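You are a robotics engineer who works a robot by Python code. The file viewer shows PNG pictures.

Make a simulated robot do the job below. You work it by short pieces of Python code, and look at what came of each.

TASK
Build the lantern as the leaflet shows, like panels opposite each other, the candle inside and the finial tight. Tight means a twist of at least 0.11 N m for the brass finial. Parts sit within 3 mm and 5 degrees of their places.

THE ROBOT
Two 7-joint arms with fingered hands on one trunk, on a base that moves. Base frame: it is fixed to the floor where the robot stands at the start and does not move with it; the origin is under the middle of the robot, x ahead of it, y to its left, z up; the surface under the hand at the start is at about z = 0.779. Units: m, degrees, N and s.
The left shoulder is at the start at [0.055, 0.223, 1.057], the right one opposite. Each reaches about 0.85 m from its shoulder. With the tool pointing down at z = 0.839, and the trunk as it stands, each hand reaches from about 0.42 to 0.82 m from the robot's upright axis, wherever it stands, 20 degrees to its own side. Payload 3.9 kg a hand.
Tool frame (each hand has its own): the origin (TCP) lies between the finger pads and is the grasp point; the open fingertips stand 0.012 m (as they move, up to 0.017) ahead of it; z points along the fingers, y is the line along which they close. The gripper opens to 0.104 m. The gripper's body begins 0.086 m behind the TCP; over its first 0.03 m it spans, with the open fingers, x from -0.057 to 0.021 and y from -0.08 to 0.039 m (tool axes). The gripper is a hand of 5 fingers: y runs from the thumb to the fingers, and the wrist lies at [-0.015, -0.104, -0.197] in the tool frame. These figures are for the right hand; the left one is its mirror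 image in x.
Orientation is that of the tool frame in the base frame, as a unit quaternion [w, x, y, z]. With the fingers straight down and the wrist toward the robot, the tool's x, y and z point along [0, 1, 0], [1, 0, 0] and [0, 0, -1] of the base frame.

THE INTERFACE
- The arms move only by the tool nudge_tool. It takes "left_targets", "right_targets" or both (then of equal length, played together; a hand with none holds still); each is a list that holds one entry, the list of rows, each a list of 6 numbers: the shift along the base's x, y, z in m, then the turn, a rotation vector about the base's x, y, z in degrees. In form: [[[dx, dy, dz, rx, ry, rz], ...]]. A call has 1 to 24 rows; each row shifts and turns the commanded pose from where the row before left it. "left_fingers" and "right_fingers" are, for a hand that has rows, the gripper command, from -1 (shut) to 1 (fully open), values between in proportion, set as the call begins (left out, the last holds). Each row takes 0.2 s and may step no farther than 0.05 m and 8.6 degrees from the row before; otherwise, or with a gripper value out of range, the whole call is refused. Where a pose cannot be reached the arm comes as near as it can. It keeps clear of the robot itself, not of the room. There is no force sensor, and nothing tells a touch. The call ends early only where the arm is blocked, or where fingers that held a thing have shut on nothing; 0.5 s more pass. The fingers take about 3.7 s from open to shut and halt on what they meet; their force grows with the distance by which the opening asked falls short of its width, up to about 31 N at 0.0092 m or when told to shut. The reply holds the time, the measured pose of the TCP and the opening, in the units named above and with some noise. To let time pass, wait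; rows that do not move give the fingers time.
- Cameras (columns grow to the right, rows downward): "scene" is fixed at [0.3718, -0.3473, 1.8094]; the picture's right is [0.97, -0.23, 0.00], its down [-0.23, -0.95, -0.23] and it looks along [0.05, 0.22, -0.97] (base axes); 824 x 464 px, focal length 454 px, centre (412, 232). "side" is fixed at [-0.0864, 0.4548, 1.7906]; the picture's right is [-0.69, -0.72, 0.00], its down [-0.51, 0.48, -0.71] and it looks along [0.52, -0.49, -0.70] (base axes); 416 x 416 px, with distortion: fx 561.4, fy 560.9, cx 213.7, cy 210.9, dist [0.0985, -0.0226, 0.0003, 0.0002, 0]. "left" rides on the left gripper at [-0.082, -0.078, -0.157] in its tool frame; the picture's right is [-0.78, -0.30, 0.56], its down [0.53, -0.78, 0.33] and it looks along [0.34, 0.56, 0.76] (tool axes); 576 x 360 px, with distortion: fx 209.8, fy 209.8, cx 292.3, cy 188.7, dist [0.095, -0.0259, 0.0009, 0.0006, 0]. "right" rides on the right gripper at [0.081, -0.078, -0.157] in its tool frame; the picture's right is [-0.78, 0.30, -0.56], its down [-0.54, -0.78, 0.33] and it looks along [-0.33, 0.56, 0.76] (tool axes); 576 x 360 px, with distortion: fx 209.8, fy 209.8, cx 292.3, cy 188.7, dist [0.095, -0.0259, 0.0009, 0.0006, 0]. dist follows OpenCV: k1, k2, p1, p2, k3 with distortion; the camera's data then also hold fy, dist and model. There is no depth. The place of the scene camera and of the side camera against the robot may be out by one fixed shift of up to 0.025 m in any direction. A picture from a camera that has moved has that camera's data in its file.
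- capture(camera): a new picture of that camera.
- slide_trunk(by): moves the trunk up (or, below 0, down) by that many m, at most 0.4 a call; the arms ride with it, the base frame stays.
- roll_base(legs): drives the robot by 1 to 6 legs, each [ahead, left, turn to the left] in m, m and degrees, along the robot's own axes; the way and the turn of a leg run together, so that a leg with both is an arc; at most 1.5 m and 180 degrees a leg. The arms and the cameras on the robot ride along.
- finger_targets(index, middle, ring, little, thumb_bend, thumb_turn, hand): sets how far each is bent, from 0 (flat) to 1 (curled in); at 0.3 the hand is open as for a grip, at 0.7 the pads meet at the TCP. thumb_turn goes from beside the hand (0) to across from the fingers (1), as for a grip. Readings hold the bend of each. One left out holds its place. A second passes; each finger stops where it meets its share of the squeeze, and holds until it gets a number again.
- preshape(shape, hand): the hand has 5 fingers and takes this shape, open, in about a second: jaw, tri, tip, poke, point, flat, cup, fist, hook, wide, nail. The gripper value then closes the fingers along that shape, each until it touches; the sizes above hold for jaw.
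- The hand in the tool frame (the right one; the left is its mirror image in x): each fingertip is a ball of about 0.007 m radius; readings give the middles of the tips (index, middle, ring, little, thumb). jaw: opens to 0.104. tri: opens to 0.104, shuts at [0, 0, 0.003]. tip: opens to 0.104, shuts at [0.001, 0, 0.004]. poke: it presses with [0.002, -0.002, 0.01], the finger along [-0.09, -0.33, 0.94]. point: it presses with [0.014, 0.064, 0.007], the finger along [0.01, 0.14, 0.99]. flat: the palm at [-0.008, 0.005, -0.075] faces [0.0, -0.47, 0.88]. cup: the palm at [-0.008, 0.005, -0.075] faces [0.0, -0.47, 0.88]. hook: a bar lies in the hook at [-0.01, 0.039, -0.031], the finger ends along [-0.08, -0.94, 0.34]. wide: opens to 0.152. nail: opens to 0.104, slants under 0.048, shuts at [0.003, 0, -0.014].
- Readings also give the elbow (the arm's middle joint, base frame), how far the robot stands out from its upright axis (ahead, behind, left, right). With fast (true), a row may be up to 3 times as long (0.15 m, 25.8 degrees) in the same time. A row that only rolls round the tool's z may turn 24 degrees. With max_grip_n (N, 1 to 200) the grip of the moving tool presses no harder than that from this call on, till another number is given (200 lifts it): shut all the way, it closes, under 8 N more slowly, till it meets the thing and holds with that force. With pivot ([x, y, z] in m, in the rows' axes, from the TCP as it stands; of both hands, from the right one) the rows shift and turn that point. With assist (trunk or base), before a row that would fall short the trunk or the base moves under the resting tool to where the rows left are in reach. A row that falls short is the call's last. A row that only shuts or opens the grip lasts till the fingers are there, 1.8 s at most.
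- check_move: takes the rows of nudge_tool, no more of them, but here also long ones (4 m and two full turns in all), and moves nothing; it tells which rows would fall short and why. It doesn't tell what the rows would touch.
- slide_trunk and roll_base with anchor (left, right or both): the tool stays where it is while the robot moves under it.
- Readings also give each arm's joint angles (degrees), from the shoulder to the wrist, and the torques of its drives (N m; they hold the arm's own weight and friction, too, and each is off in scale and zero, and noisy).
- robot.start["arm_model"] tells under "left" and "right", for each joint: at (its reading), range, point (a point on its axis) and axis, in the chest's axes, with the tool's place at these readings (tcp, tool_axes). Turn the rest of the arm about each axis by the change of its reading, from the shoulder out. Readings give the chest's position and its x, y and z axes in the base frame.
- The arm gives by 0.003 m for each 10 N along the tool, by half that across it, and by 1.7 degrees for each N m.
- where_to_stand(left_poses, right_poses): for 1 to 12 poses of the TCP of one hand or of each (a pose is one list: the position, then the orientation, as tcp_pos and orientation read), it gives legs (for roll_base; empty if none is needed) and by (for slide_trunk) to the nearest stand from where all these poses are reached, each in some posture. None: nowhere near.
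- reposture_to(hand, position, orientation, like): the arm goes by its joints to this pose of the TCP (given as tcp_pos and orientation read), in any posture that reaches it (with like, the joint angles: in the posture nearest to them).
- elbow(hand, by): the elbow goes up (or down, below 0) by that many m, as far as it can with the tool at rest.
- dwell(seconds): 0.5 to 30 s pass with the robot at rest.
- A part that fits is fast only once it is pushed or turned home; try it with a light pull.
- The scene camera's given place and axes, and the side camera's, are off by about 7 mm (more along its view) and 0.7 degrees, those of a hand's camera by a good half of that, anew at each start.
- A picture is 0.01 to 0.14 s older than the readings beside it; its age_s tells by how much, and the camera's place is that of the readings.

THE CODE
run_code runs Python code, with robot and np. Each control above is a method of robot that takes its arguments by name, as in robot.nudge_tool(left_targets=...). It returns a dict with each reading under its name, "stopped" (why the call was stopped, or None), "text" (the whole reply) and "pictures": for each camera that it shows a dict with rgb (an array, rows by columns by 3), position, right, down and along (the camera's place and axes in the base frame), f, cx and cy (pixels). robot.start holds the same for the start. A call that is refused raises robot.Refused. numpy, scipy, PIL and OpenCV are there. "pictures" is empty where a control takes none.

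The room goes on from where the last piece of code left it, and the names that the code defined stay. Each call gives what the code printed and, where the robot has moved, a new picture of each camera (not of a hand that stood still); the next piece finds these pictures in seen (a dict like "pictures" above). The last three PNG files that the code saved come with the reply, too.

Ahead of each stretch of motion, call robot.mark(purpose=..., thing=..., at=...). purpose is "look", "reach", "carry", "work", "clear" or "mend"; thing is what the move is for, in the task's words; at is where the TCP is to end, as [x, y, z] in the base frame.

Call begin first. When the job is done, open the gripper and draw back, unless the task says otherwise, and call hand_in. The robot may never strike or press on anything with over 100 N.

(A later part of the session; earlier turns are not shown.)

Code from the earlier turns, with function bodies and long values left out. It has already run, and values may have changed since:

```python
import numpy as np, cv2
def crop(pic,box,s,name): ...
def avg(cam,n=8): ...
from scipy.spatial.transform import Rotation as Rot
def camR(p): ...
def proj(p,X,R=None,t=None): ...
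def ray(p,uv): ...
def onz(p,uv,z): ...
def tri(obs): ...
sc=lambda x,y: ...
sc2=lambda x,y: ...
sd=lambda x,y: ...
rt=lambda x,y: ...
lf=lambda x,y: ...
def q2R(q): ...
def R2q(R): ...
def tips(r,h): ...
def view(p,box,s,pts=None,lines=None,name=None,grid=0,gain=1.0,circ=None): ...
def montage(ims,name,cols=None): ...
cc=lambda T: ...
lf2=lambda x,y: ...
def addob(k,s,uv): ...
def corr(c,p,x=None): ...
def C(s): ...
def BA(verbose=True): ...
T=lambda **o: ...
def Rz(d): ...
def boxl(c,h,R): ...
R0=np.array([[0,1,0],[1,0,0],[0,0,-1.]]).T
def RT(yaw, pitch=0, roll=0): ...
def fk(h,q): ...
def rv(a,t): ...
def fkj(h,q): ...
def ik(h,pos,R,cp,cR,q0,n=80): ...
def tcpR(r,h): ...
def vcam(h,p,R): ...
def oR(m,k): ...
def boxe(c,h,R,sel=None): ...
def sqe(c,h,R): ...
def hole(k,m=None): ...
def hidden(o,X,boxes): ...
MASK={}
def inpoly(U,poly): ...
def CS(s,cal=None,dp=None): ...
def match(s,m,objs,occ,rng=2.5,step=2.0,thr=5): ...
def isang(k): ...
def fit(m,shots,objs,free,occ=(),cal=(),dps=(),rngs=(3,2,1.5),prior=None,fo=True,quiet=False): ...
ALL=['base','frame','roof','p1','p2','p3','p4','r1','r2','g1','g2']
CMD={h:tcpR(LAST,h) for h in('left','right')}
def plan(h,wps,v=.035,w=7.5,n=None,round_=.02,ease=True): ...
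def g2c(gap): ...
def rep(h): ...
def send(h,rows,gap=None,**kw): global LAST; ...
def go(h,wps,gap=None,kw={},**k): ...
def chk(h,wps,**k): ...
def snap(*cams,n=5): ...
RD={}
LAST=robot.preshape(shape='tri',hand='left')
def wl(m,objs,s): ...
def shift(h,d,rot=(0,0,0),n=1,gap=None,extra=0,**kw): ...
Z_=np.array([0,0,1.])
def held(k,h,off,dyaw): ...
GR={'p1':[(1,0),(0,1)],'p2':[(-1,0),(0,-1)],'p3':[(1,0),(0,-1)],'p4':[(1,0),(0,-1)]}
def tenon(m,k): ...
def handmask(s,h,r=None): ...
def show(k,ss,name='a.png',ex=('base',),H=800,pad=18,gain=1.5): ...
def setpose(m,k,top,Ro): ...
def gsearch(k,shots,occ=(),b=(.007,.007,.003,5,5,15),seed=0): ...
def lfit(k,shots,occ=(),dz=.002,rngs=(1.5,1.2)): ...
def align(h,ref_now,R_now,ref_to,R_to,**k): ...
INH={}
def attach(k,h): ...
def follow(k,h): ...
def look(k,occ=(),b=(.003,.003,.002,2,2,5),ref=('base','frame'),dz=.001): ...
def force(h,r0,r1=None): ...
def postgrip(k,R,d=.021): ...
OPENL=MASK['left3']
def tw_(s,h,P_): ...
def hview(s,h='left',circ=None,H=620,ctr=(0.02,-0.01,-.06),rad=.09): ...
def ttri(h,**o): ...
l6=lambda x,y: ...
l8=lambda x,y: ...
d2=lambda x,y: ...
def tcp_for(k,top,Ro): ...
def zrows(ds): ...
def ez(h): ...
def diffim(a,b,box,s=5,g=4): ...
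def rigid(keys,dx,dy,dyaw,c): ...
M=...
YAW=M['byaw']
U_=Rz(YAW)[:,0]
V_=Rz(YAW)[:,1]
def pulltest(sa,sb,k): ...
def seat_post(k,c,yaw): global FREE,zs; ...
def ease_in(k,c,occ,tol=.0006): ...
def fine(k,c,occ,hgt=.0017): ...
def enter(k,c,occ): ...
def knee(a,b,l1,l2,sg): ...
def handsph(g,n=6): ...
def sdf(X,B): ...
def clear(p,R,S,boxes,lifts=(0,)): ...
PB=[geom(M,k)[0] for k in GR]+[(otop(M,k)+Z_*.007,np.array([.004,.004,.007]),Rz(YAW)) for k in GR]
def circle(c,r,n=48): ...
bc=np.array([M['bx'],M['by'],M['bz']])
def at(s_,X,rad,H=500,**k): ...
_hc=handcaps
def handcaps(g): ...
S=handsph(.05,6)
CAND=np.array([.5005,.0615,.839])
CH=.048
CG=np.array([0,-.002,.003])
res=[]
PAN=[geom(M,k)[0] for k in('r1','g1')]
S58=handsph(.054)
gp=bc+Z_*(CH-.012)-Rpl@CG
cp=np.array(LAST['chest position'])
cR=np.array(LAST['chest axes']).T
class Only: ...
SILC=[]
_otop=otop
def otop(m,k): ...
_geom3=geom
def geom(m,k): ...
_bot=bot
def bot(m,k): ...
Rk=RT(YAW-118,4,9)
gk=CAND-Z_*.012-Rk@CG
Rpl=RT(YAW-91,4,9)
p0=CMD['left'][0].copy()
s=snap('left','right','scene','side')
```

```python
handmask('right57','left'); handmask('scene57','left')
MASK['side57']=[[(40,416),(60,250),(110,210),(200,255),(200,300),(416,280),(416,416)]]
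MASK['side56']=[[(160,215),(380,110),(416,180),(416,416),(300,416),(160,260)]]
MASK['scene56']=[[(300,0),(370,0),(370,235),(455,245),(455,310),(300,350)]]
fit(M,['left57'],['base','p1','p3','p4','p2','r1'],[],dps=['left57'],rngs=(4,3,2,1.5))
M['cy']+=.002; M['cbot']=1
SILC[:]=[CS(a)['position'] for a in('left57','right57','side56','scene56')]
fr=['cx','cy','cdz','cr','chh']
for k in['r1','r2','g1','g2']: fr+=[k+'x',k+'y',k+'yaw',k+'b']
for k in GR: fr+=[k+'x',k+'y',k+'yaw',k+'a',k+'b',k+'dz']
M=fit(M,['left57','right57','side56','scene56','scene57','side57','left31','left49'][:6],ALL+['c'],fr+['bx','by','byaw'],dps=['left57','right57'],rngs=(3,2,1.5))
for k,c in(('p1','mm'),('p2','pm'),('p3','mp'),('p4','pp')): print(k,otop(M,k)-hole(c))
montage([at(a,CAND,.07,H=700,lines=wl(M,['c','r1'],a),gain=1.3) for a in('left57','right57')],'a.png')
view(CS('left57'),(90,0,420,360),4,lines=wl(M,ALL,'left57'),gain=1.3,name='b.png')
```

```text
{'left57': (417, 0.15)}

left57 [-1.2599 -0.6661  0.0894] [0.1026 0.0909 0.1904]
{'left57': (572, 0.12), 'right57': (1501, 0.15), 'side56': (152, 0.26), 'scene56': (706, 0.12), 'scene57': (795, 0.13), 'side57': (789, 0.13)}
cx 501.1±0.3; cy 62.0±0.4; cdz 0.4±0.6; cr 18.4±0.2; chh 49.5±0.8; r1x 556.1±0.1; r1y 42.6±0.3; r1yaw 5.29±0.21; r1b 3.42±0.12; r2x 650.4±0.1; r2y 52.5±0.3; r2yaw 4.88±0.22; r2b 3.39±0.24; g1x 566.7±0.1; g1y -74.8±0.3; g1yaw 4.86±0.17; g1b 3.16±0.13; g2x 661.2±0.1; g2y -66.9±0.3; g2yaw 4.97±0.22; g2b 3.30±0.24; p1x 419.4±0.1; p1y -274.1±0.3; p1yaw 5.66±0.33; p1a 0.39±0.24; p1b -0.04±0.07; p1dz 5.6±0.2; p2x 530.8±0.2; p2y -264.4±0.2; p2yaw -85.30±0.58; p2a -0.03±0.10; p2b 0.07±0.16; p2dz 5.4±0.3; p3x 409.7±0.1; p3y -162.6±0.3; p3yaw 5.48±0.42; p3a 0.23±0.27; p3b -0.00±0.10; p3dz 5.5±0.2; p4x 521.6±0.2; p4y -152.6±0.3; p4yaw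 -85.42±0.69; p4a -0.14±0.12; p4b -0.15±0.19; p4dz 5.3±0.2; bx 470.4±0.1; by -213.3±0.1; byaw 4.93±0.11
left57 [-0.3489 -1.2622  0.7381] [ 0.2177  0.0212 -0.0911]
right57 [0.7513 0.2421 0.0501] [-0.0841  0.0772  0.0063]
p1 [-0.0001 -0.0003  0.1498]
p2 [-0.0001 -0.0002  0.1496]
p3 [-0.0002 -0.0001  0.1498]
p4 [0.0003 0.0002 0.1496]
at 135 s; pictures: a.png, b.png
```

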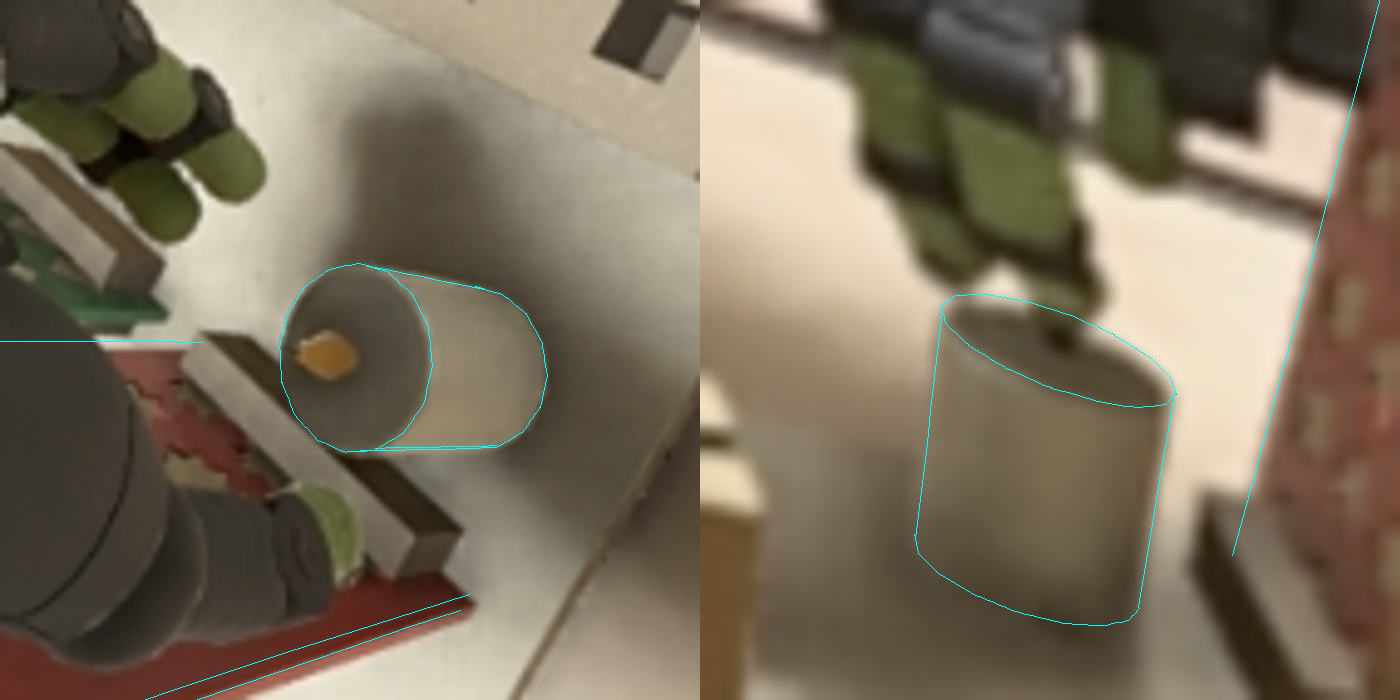

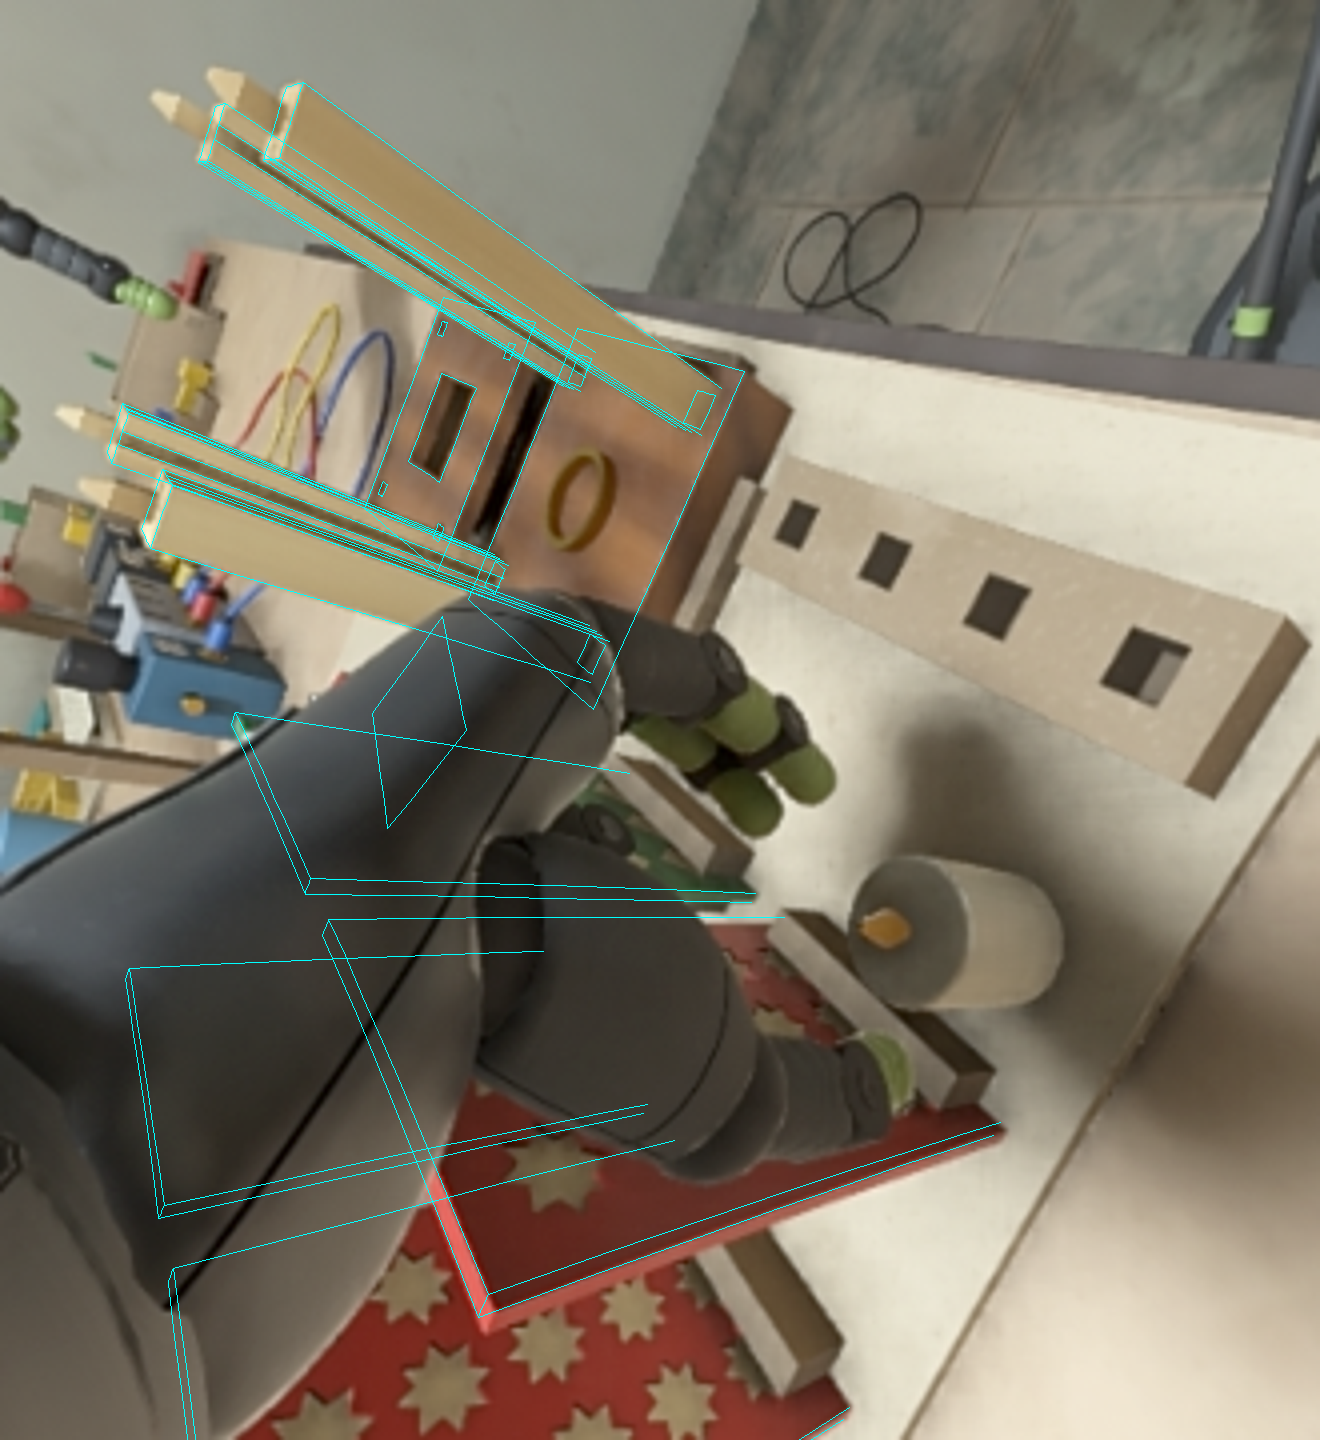

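```python
def truepose(s,h='left'):
    a,b=C(s),CS(s); dR=camR(b)@camR(a).T; p,R=tcpR(RD[int(''.join(c for c in s if c.isdigit()))],h)
    return b['position']+dR@(p-a['position']),dR@R
M['plen']=.1497
CAND=otop(M,'c'); gk=CAND-Z_*.012-Rk@CG
d=gk-truepose('left57')[0]; print(d,gk-tcpR(LAST,'left')[0])
go('left',[(CMD['left'][0]+d*[1,1,.4],Rk),(CMD['left'][0]+d,Rk)],v=.015,round_=.006)
send('left',[[0]*6],gap=0,max_grip_n=8); print(LAST['left_fingertips'])
_setpose=setpose
attach('c','left'); print(INH['c'][0])
s=snap('left','right'); SILC[:]=[CS(a)['position'] for a in s]
montage([at(a,CAND,.06,H=700,lines=wl(M,['c','r1'],a),gain=1.5) for a in s[:2]],'a.png')
```

```text
[ 0.0022  0.0019 -0.0436] [ 0.0009  0.0002 -0.0437]
left t 136.4 tcp [0.5019 0.0623 0.8297] err mm [ 0.5  0.7 -1.5] rot [-0.27  0.26  0.4 ] gap 0.0545 stopped None
   q [65.9, 41.7, -91.5, 75.5, 112.8, -57.4, -96.3] tq [16.18, 1.49, 6.22, -0.51, 0.0, -0.23, -0.2]
left t 138.9 tcp [0.5011 0.0607 0.8292] err mm [-0.3 -0.9 -2. ] rot [-0.27  0.26  0.4 ] gap 0.031 stopped None
   q [65.8, 41.5, -91.4, 75.3, 112.9, -57.5, -96.4] tq [16.89, 1.72, 5.77, -0.39, 0.03, -0.21, -0.16]
[[-0.0095, 0.0215, 0.0043], [0.009, 0.0221, 0.0033], [0.0251, -0.0056, -0.0648], [0.0376, -0.0059, -0.0699], [0.0007, -0.0238, 0.0028]]
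[ 0.001  -0.0018 -0.01  ]
shots ['left58', 'right58']
at 139 s; pictures: scene, left, side, a.png
```

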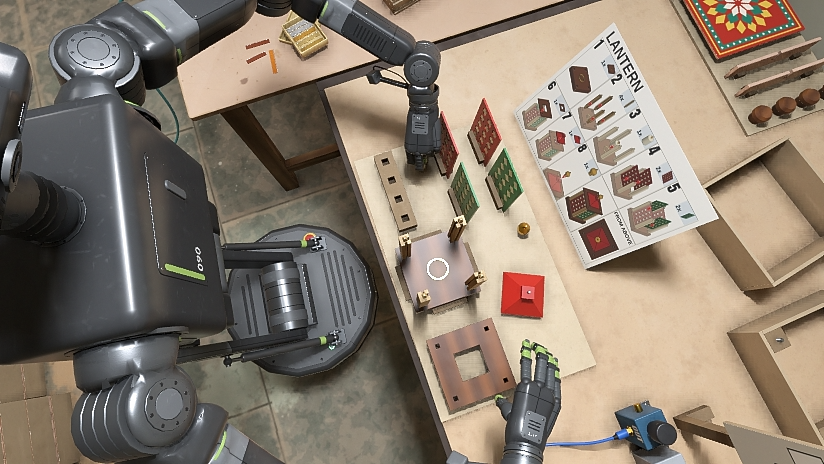

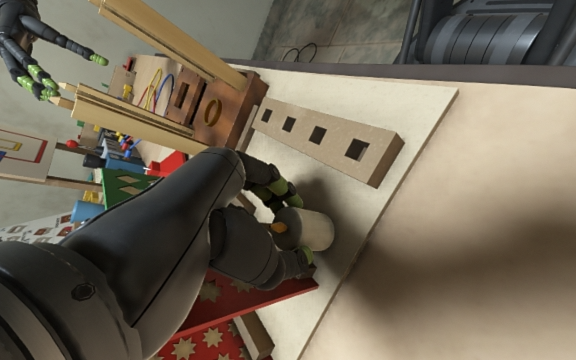

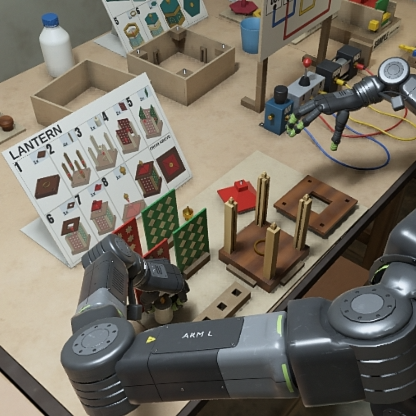

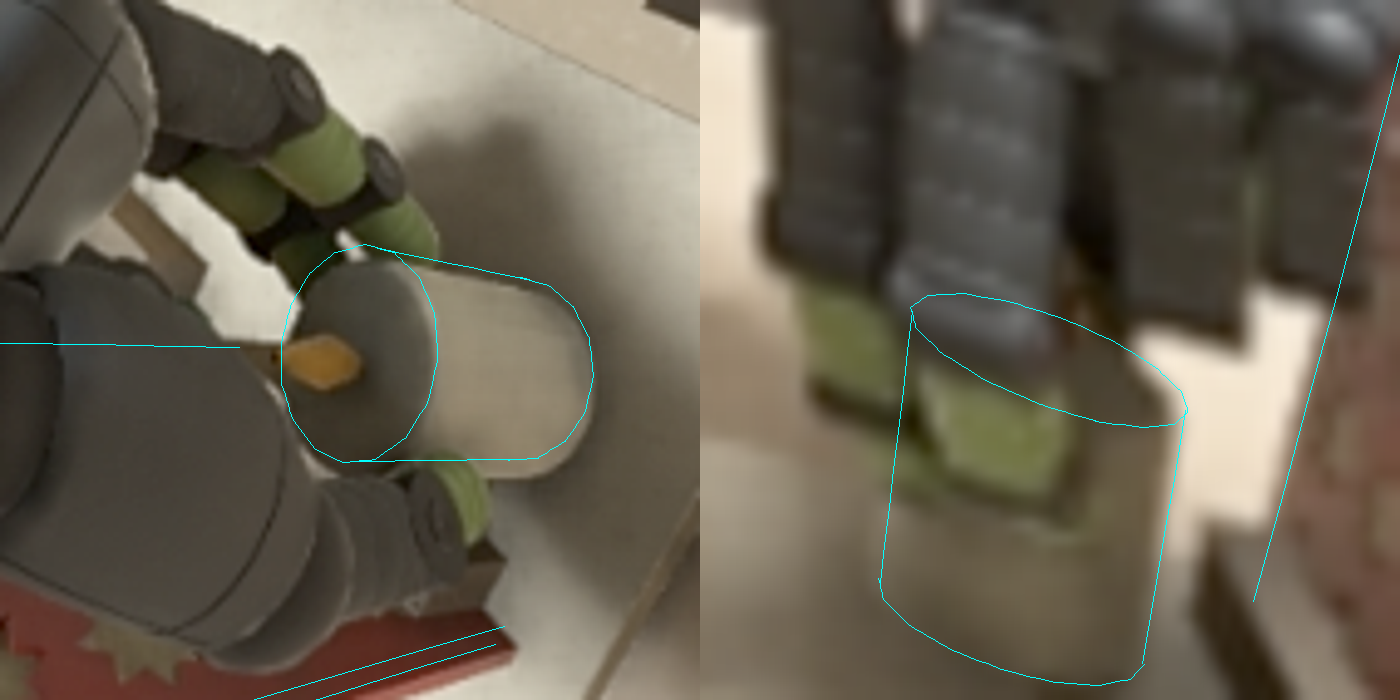

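```python
INH['c']=(np.array([.002,-.003,-.0095]),Rk.T@np.eye(3))
def pathclear(h,wps,S,boxes,**k):
    p,R=CMD[h]; out=[]
    for x in plan(h,wps,**k):
        p=p+x[:3]; R=Rot.from_rotvec(np.radians(x[3:])).as_matrix()@R; out.append(int(1000*clear(p,R,S,boxes)))
    print('clearance mm',out); return min(out)
bc=np.array([M['bx'],M['by'],M['bz']])
tgt=bc+Z_*(M['chh']+.016)-Rpl@INH['c'][0]; p0=CMD['left'][0].copy()
wps=[(p0+Z_*.05-U_*.012,Rk),(np.r_[(bc+V_*.13)[:2],.975],Rpl),(np.r_[tgt[:2],.985],Rpl),(tgt+Z_*.05,Rpl),(tgt,Rpl)]
S=np.r_[handsph(.033),[np.r_[INH['c'][0]+Rk.T@Z_*-t,.019] for t in(.015,.04)]]
PAN=[geom(M,k)[0] for k in('r1','g1')]
assert pathclear('left',wps,S,PB+PAN,v=.028,round_=.025)>=6
robot.mark(purpose='carry',thing='candle',at=list(tgt-Z_*.016))
go('left',wps,v=.028,round_=.025); print(LAST['left_fingertips'])
def lookc():
    follow('c','left'); s=snap('left','right',n=4); handmask(s[1],'left'); SILC[:]=[CS(a)['position'] for a in s]
    MASK[s[0]]=[[(305,208),(285,165),(238,143),(200,143),(0,235),(0,360),(175,360),(214,280),(265,298),(318,272),(316,248),(285,247),(265,215),(285,210)]]
    fit(M,s,['base','frame','p1','p2','p3','p4'],[],occ=['c'],dps=s)
    M.update(fit(M,s,['c'],['cx','cy','cdz','ca','cb'],occ=list(GR),rngs=(3,2,1.5),prior={'cdz':.0015,'ca':3,'cb':3})); attach('c','left')
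    print('bottom-ring',bot(M,'c')-bc)
    montage([at(a,bot(M,'c')+Z_*.01,.06,H=800,lines=wl(M,['c'],a)+circle(bc+Z_*.006,.02),gain=1.6) for a in s],'a.png')
lookc()
```

```text
clearance mm [11, 17, 24, 32, 41, 53, 65, 52, 43, 31, 29, 27, 30, 35, 26, 17, 12, 11, 11]
left t 143.3 tcp [ 0.4688 -0.2139  0.8736] err mm [-1.3  1.8 -1. ] rot [-0.78 -0.02  0.42] gap 0.0312 stopped None
   q [74.4, 12.8, -101.6, 86.2, 71.4, -39.7, -9.6] tq [17.09, -2.16, 6.72, -0.62, -0.58, 0.39, -0.16]
[[-0.0095, 0.0215, 0.0043], [0.009, 0.0221, 0.0033], [0.0257, -0.0034, -0.0662], [0.0366, -0.0052, -0.07], [0.0007, -0.0238, 0.0028]]
shots ['left59', 'right59']
{'left59': (1017, 0.17), 'right59': (1014, 0.16)}

left59 [ 0.7103 -0.7237  0.3884] [-0.0761 -0.0546 -0.0897]
right59 [0.9273 0.1527 0.223 ] [-0.0696  0.049   0.0131]
{'left59': (33, 0.18), 'right59': (23, 0.13)}
cx 469.5±0.3; cy -214.2±0.5; cdz 45.0±0.3; ca -0.39±0.78; cb 0.78±0.67
bottom-ring [-0.0013 -0.0015  0.0156]
at 143 s; pictures: scene, left, side, a.png
```

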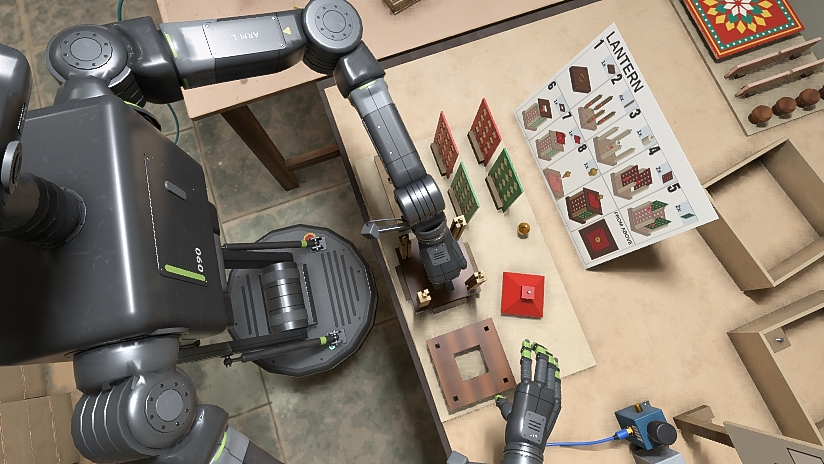

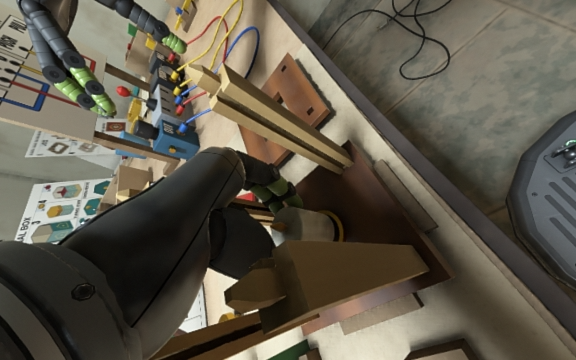

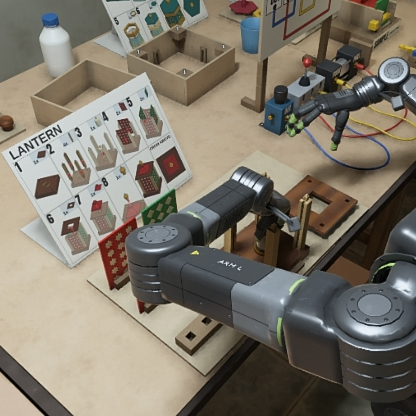

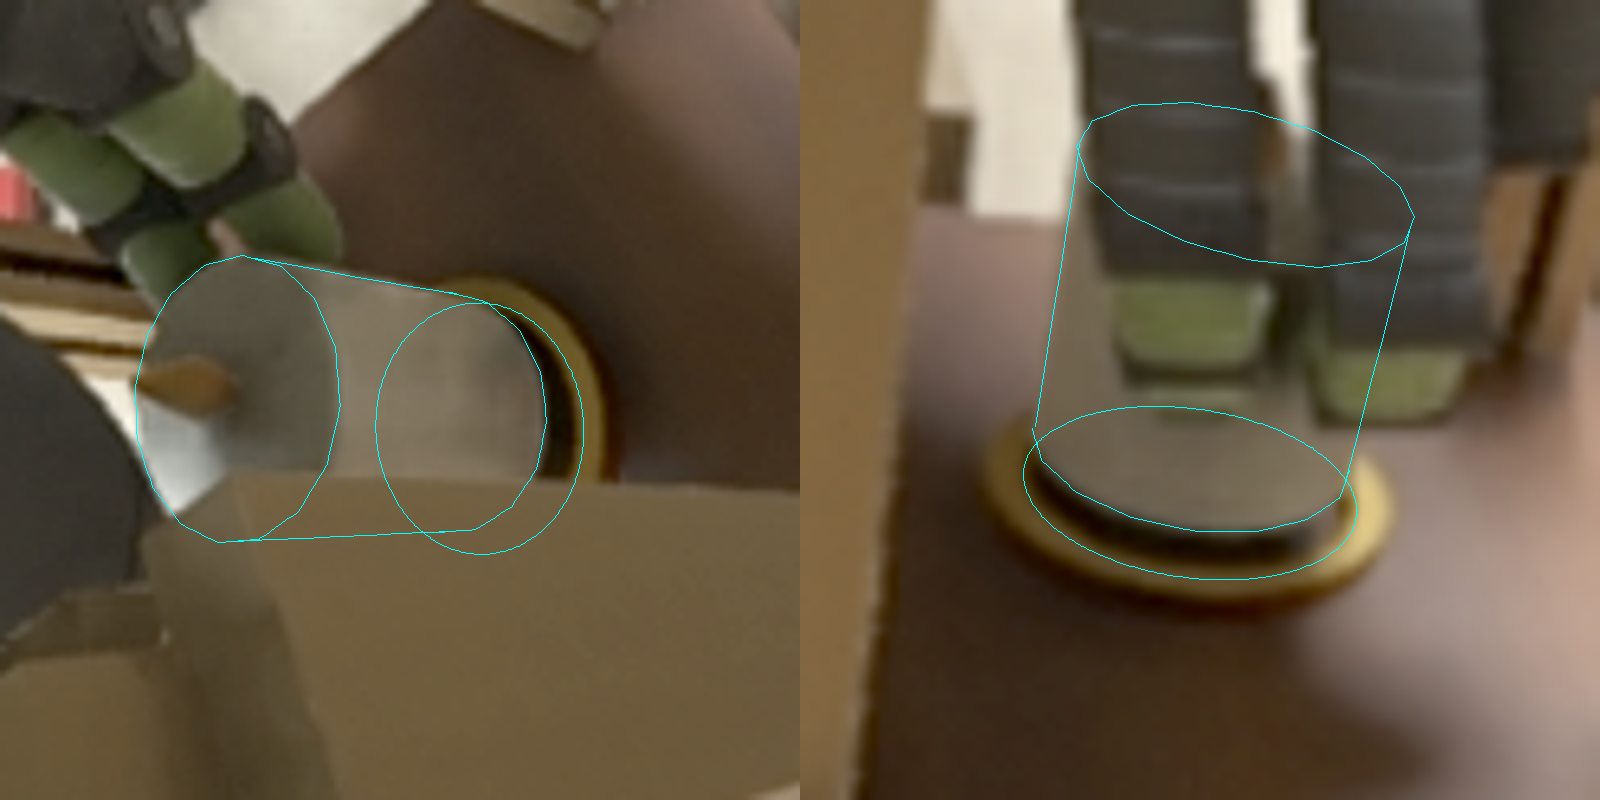

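```python
F0=LAST; z0=ez('left')
send('left',[[.0007,.0008,-.002,0,0,0],[.0006,.0007,-.004,0,0,0]]+zrows([-.004,-.002,-.001])); F=force('left',F0); print('give',ez('left')-z0)
lookc()
```

```text
left t 144.5 tcp [ 0.471  -0.2142  0.8616] err mm [-0.4 -0.   0. ] rot [-0.78 -0.02  0.42] gap 0.0297 stopped None
   q [72.9, 12.5, -101.9, 84.4, 71.2, -38.6, -11.0] tq [16.89, -2.62, 6.71, -0.45, -0.56, 0.4, -0.14]
   ext F [0.2 0.8 0.2] T [-0.12  0.03 -0.04]
give 0.0010000000000000009
shots ['left60', 'right60']
{'left60': (1070, 0.19), 'right60': (1023, 0.16)}

left60 [ 0.6002 -1.712  -0.0098] [-0.0208 -0.0642 -0.0069]
right60 [1.0132 0.2946 0.0849] [-0.0619  0.0589  0.0168]
{'left60': (29, 0.09), 'right60': (20, 0.17)}
cx 471.4±0.3; cy -214.0±0.6; cdz 32.4±0.5; ca -0.52±1.03; cb 1.01±0.74
bottom-ring [ 0.0005 -0.0015  0.003 ]
at 145 s; pictures: scene, left, side, a.png
```

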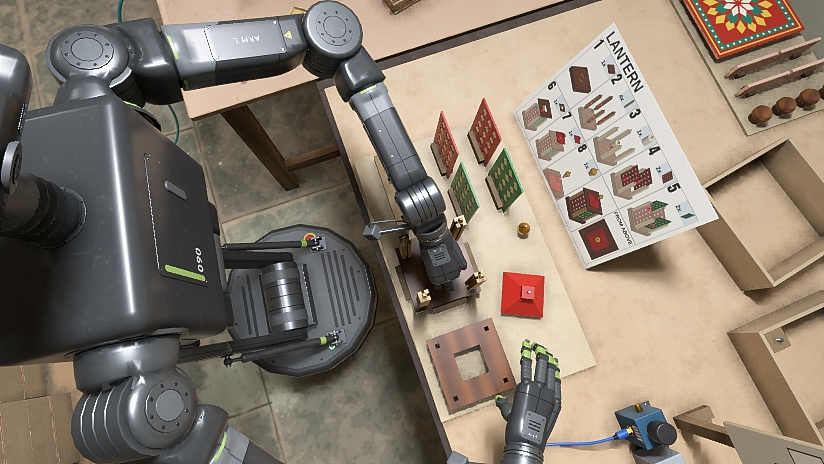

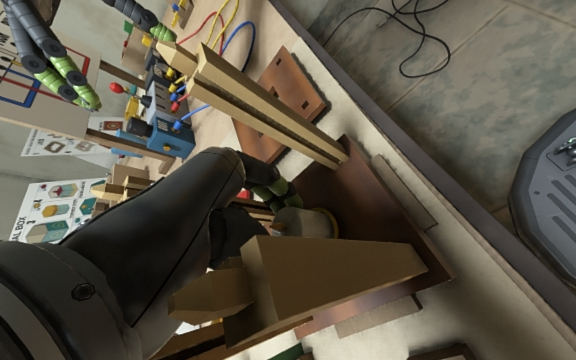

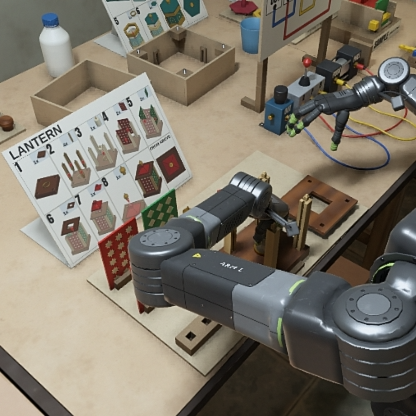

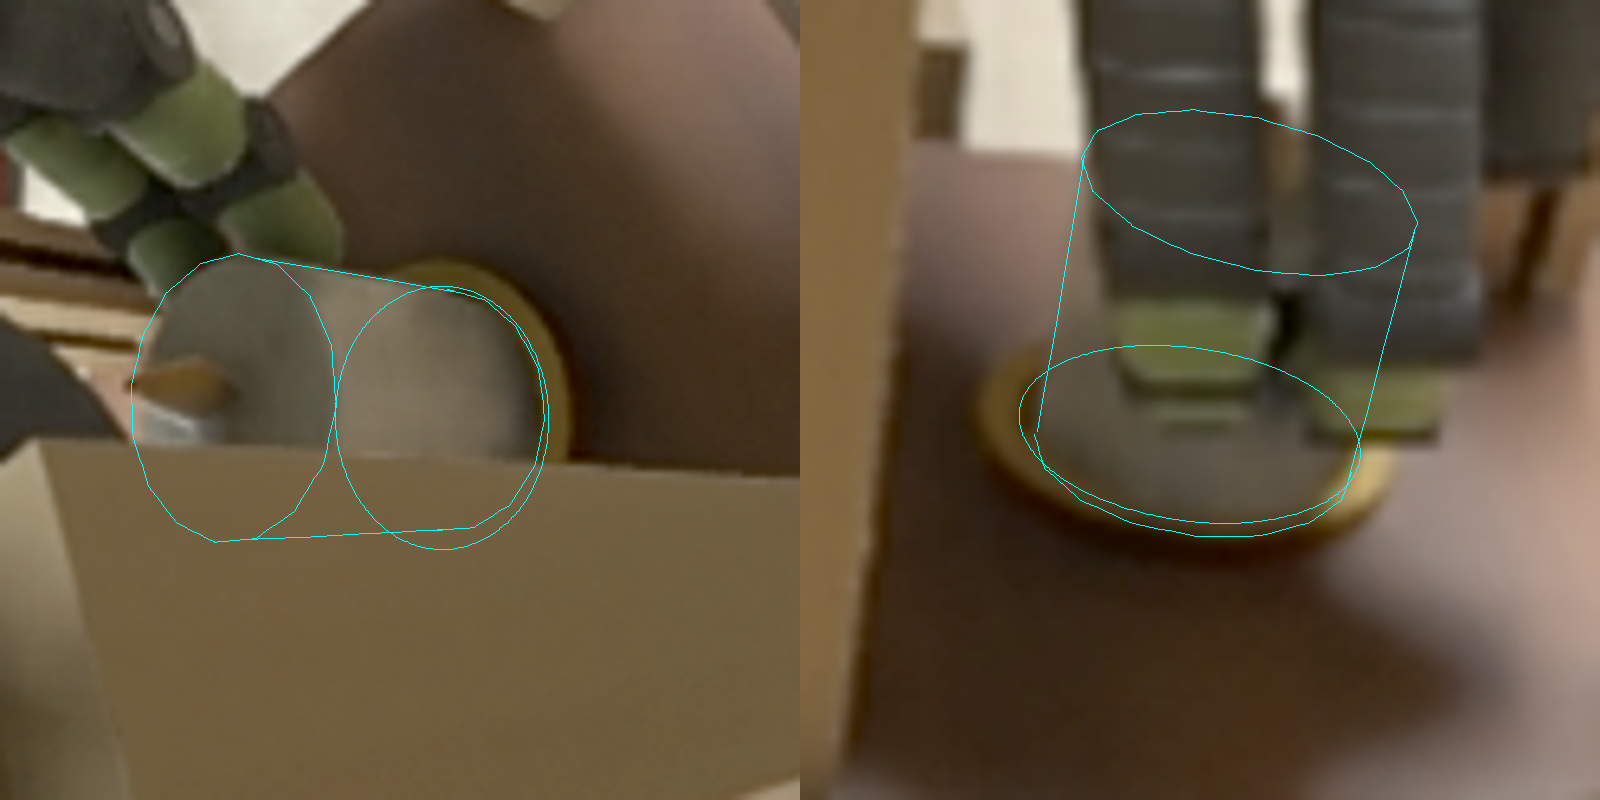

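```python
send('left',[[0,.0005,-.002,0,0,0]]+zrows([-.002,-.001])); F=force('left',F0)
robot.mark(purpose='clear',thing='candle',at=list(tcpR(LAST,'left')[0]+Z_*.14))
send('left',zrows([.001,.001,0,0]),gap=.05,max_grip_n=15)
PG=np.array([0,-.001,.0035])
def pangrip(k,d=.013):
    Ro=oR(M,k); R=Ro@R0; return otop(M,k)-Ro[:,2]*d-R@PG,R
M['r1y']+=.0015
g,Rq=pangrip('r1'); p0=CMD['left'][0].copy()
wps=[(p0+Z_*.11,None),(np.r_[p0[:2],1.015]+V_*.015,None),(g+Z_*.08,Rq),(g+Rq@[0,0,-.04],Rq)]
assert pathclear('left',wps,handsph(.05),PB+PAN,v=.03,round_=.02)>=6
robot.mark(purpose='reach',thing='red panel',at=list(g))
rows=plan('left',wps,v=.03,round_=.02)
send('left',rows)
s=snap('left','right','scene','side'); MASK[s[0]]=OPENL
SILC[:]=[CS(a)['position'] for a in s]; setpose(M,'c',bc+Z_*M['chh'],np.eye(3))
montage([at(s[0],otop(M,'r1')-Z_*.03,.09,H=800,lines=wl(M,['r1','r2','g1'],s[0]),gain=1.3),at(s[1],bc+Z_*.02,.06,H=800,lines=wl(M,['c'],s[1]),gain=1.3)],'a.png')
```

```text
left t 145.6 tcp [ 0.4722 -0.214   0.8589] err mm [ 0.8 -0.3  2.3] rot [-0.56 -0.13  0.55] gap 0.0315 stopped None
   q [72.8, 12.1, -102.0, 83.7, 71.4, -38.6, -11.6] tq [15.2, -0.73, 4.9, -1.54, -0.85, 0.03, -0.23]
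   ext F [-0.9 -0.9  5.3] T [ 0.24  0.16 -0.03]
left t 146.9 tcp [ 0.4717 -0.2133  0.8572] err mm [ 0.3  0.4 -1.4] rot [-0.21 -0.    0.46] gap 0.0495 stopped None
   q [72.7, 12.3, -102.1, 83.8, 71.2, -38.7, -11.4] tq [17.34, -2.54, 6.8, -0.28, -0.49, 0.31, -0.14]
clearance mm [13, 13, 16, 23, 32, 46, 47, 40, 23, 18, 18, 32, 52, 60, 58, 58, 58, 60, 55, 39, 31]
left t 151.5 tcp [0.5597 0.0451 0.9655] err mm [ 0.8  0.7 -3.4] rot [ 0.11 -0.42  0.55] gap 0.0508 stopped None
   q [82.1, 41.5, -95.1, 102.7, 48.4, -70.5, 76.2] tq [17.0, -0.67, 6.86, -0.84, -1.18, -0.16, -0.14]
shots ['left61', 'right61', 'scene61', 'side61']
at 152 s; pictures: scene, left, side, a.png
```

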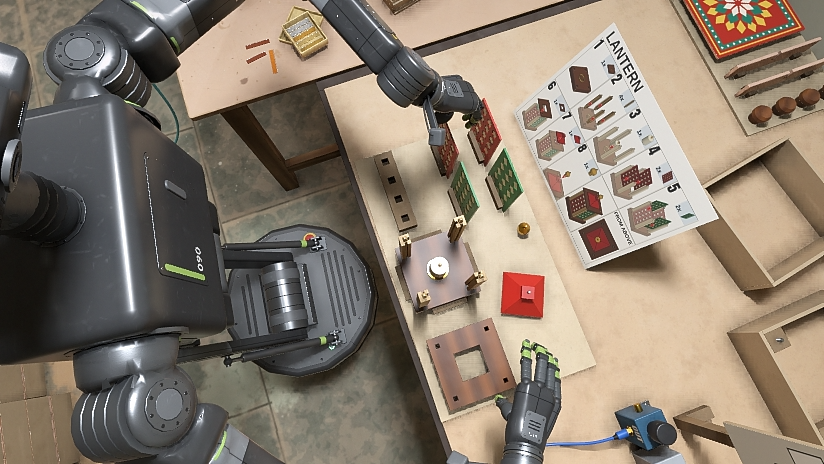

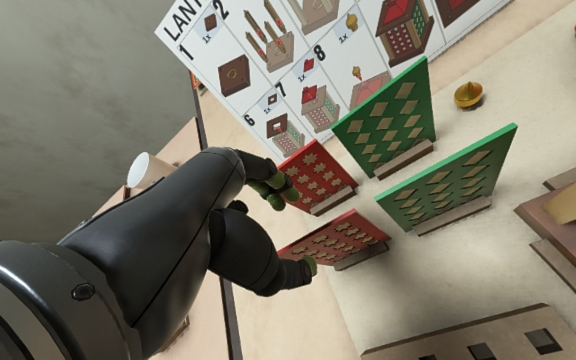

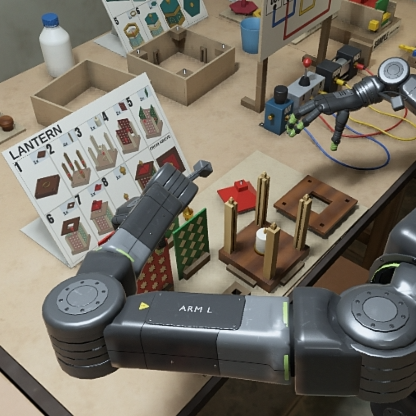

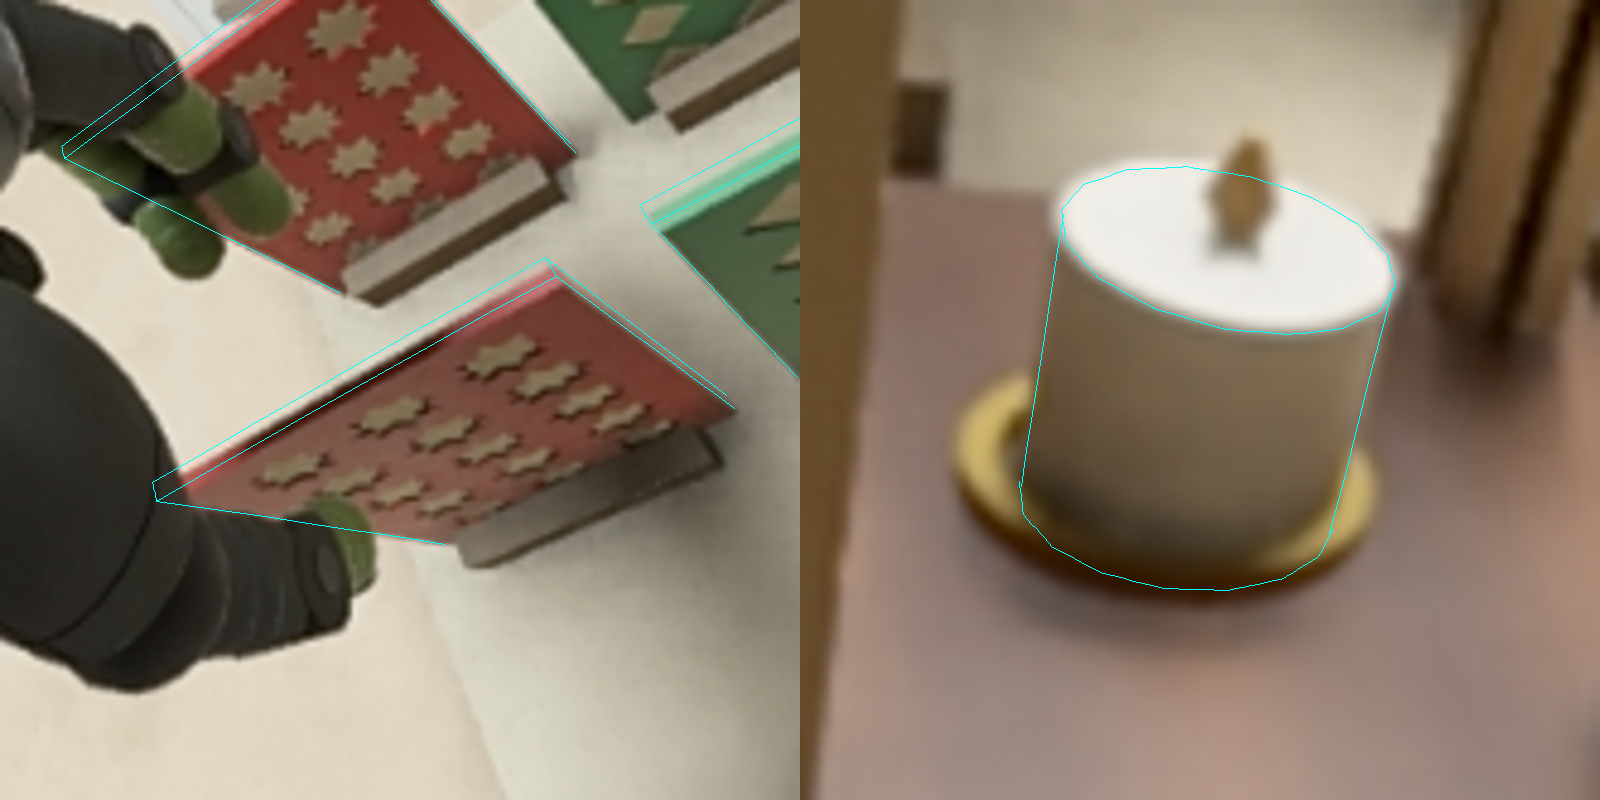

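```python
handmask('right61','left'); handmask('scene61','left')
fr=[k+a for k in['r1','r2','g1','g2'] for a in('x','y','yaw','b')]
for k in['r1','r2','g1','g2']: M[k+'x']-=.001; M[k+'b']=2.7
M=fit(M,['left61','left31','left49','right61','scene61','scene56'],['r1','r2','g1','g2','base','frame','roof'],fr+['panh','panw','pant'],occ=list(GR),dps=['left61','left31','left49','right61'],rngs=(3,2,1.5))
g,Rq=pangrip('r1'); d=g-truepose('left61')[0]; print(d,g-CMD['left'][0])
go('left',[(CMD['left'][0]+d,Rq)],v=.012,gap=.022)
send('left',[[0]*6],gap=0,max_grip_n=15); print(LAST['left_fingertips'])
s=snap('left')
at(s[0],otop(M,'r1')-Z_*.03,.09,H=900,lines=wl(M,['r1','r2','g1'],s[0]),gain=1.3).save('a.png')
```

```text
{'left61': (609, 0.08), 'left31': (606, 0.18), 'left49': (606, 0.18), 'right61': (721, 0.15), 'scene61': (599, 0.13), 'scene56': (593, 0.12)}
r1x 556.2±0.1; r1y 43.8±0.3; r1yaw 5.15±0.17; r1b 3.28±0.19; r2x 650.9±0.2; r2y 52.8±0.6; r2yaw 4.95±0.23; r2b 3.37±0.38; g1x 566.9±0.1; g1y -75.3±0.1; g1yaw 5.17±0.08; g1b 3.47±0.11; g2x 661.6±0.2; g2y -66.9±0.1; g2yaw 5.19±0.14; g2b 3.63±0.18; panh 146.1±0.3; panw 50.1±0.1; pant 2.1±0.0
left61 [-0.845  -1.0219 -0.6745] [ 0.0672 -0.0253 -0.113 ]
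left31 [ 0.5061 -0.2338  0.1204] [-0.0495  0.078  -0.0333]
left49 [-0.5893  0.0401 -0.3074] [-0.0053 -0.0399 -0.2079]
right61 [0.7064 0.1383 0.1265] [-0.1048  0.106  -0.0239]
[-0.004  -0.0011 -0.0392] [-0.0022 -0.0005 -0.0414]
left t 153.2 tcp [0.5572 0.0432 0.929 ] err mm [ 2.3 -0.  -0.7] rot [ 0.18 -0.35  0.52] gap 0.0211 stopped None
   q [77.9, 40.5, -96.1, 101.0, 43.8, -68.0, 78.2] tq [16.64, 0.16, 6.75, -0.77, -1.08, -0.25, -0.17]
left t 155.0 tcp [0.5571 0.0433 0.929 ] err mm [ 2.2  0.1 -0.7] rot [ 0.18 -0.35  0.52] gap 0.0002 stopped None
   q [77.9, 40.5, -96.1, 101.0, 43.8, -68.0, 78.2] tq [16.81, -0.24, 7.1, -0.85, -1.14, -0.25, -0.13]
[[-0.0107, 0.0061, 0.0033], [0.0087, 0.0069, 0.0037], [0.0258, -0.0073, -0.061], [0.0361, -0.0076, -0.0661], [0.0002, -0.0065, 0.0029]]
shots ['left62']
at 155 s; pictures: scene, left, side, a.png
```

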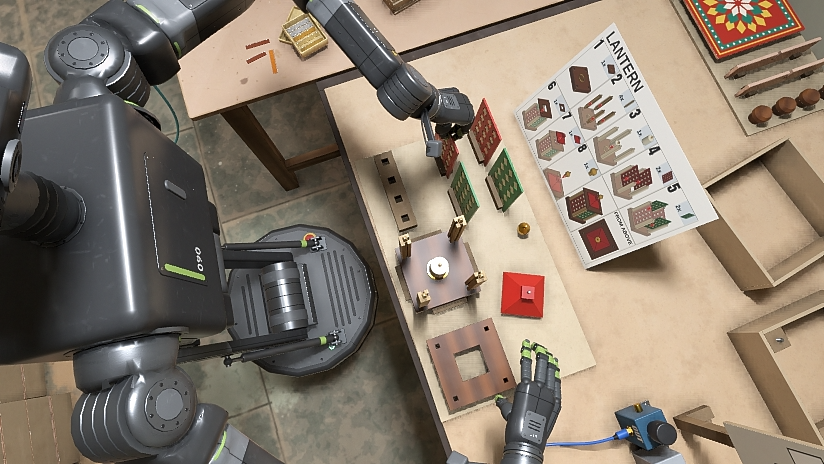

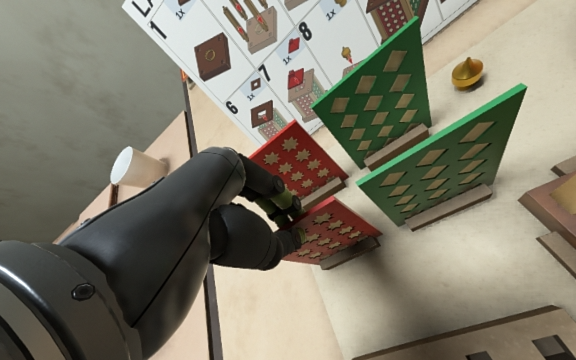

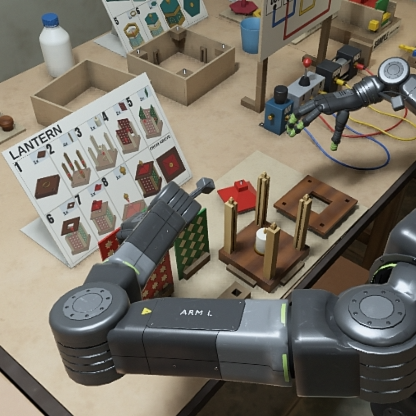

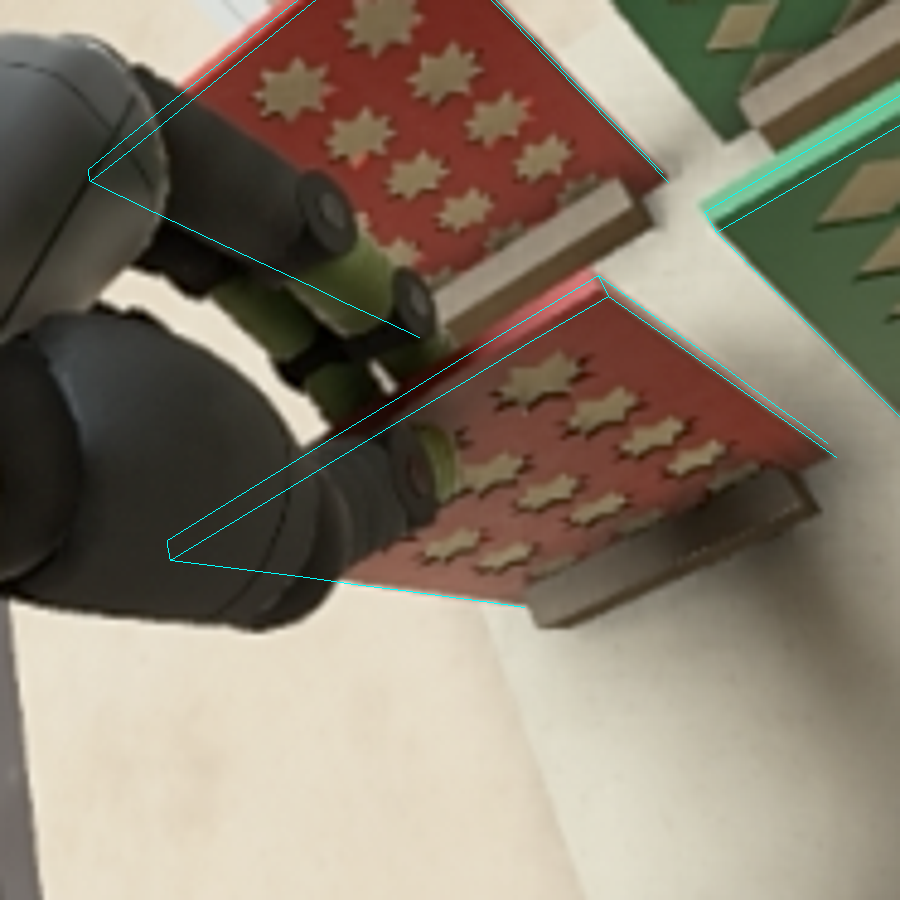

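```python
M['r1dz']=M['r2dz']=M['g1dz']=M['g2dz']=M['panh']-.147+.0005; M['panh']=.147
SIDE={'far':('p2','p4',0),'near':('p1','p3',0),'left':('p3','p4',-90),'right':('p1','p2',-90)}
def slot(side):
    a,b,dy=SIDE[side]; A,B=otop(M,a),otop(M,b); d=B-A; yaw=np.degrees(np.arctan2(d[1],d[0]))-90
    return (A+B)/2,Rz(yaw)
def perr(k,side):
    c,R=slot(side); b=bot(M,k); Ro=oR(M,k); e=(b-c)@R; ends=[((b+sg*Ro[:,1]*.048-c)@R) for sg in(-1,1)]
    print('slot err (across, along, up) mm',(e*1000).round(1),'ends across',[round(x[0]*1000,1) for x in ends],'ends up',[round(x[2]*1000,1) for x in ends],'tilt',np.degrees(Rot.from_matrix(R.T@Ro).as_rotvec()).round(2)); return e,ends
INH['r1']=(np.array([0,0,-.008]),R0.T); M['r1bot']=1
c,Rs=slot('far'); tgt,Rt=tcp_for('r1',c+Z_*(M['panh']+.02),Rs)
p0=CMD['left'][0].copy()
wps=[(p0+oR(M,'r1')[:,2]*.05,Rq),(np.r_[(p0-U_*.035-V_*.015)[:2],tgt[2]-.04],Rt),(tgt+V_*.13+Z_*.012,Rt),(tgt+Z_*.012,Rt),(tgt,Rt)]
def pansph(k):
    return np.array([np.r_[INH[k][0]+INH[k][1]@[0,y,-z],.002] for y in np.linspace(-.05,.05,7) for z in(0,.05,.1,.125,.147)])
OTH=lambda *ks:[geom(M,k)[0] for k in ks]
assert pathclear('left',wps,pansph('r1'),PB+OTH('r2','g1','g2'),v=.028,round_=.02)>=3
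robot.mark(purpose='carry',thing='red panel',at=list(tgt-Z_*.17))
go('left',wps,v=.028,round_=.02); print(LAST['left_fingertips'])
def lookp(k,side,placed=(),b=(.003,.003,.002,2,2,2),dz=.001,free=()):
    follow(k,'left'); s=snap('left','right',n=4); handmask(s[1],'left')
    fit(M,s,['base','frame',*GR],[],occ=[k,'c',*placed],dps=s,quiet=True)
    oc=[*GR,*placed]; gsearch(k,s,oc,b)
    M.update(fit(M,s,[k],[k+a for a in('x','y','yaw','a','b','dz')]+list(free),occ=oc,rngs=(1.5,1.2),prior={k+'dz':dz})); attach(k,'left')
    c,_=slot(side)
    montage([at(a,c,.075,H=900,lines=wl(M,[k,*SIDE[side][:2]],a),gain=1.4) for a in s],'a.png')
    return perr(k,side)
e,ends=lookp('r1','far',b=(.004,.004,.003,4,4,4),dz=.003)
```

```text
clearance mm [17, 17, 15, 15, 19, 26, 35, 44, 54, 41, 23, 15, 15, 16, 15, 10, 4]
left t 159.5 tcp [ 0.527  -0.2082  1.1258] err mm [ 0.8  0.3 -1.8] rot [-0.06 -0.41  0.56] gap 0.0006 stopped None
   q [98.3, 3.0, -87.4, 87.9, 60.5, -92.9, 88.5] tq [18.39, 0.33, 6.65, -2.34, -1.22, -0.4, -0.18]
[[-0.0077, 0.0071, 0.0044], [0.0085, 0.0058, 0.0037], [0.0249, -0.0051, -0.0662], [0.0372, -0.0058, -0.0705], [0.0004, -0.0071, 0.0021]]
shots ['left63', 'right63']
gs [ 2.4  3.7 -2.9 -0.1  3.7  2.2] -826 -316
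{'left63': (87, 0.07)}
r1x 529.1±1.0; r1y -204.8±0.5; r1yaw 7.25±0.29; r1a 0.61±0.33; r1b 3.28±0.25; r1dz 194.3±1.8
slot err (across, along, up) mm [-5.3  4.7 17. ] ends across [np.float64(-3.2), np.float64(-7.4)] ends up [np.float64(16.5), np.float64(17.5)] tilt [0.54 3.29 2.56]
at 159 s; pictures: scene, left, side, a.png
```

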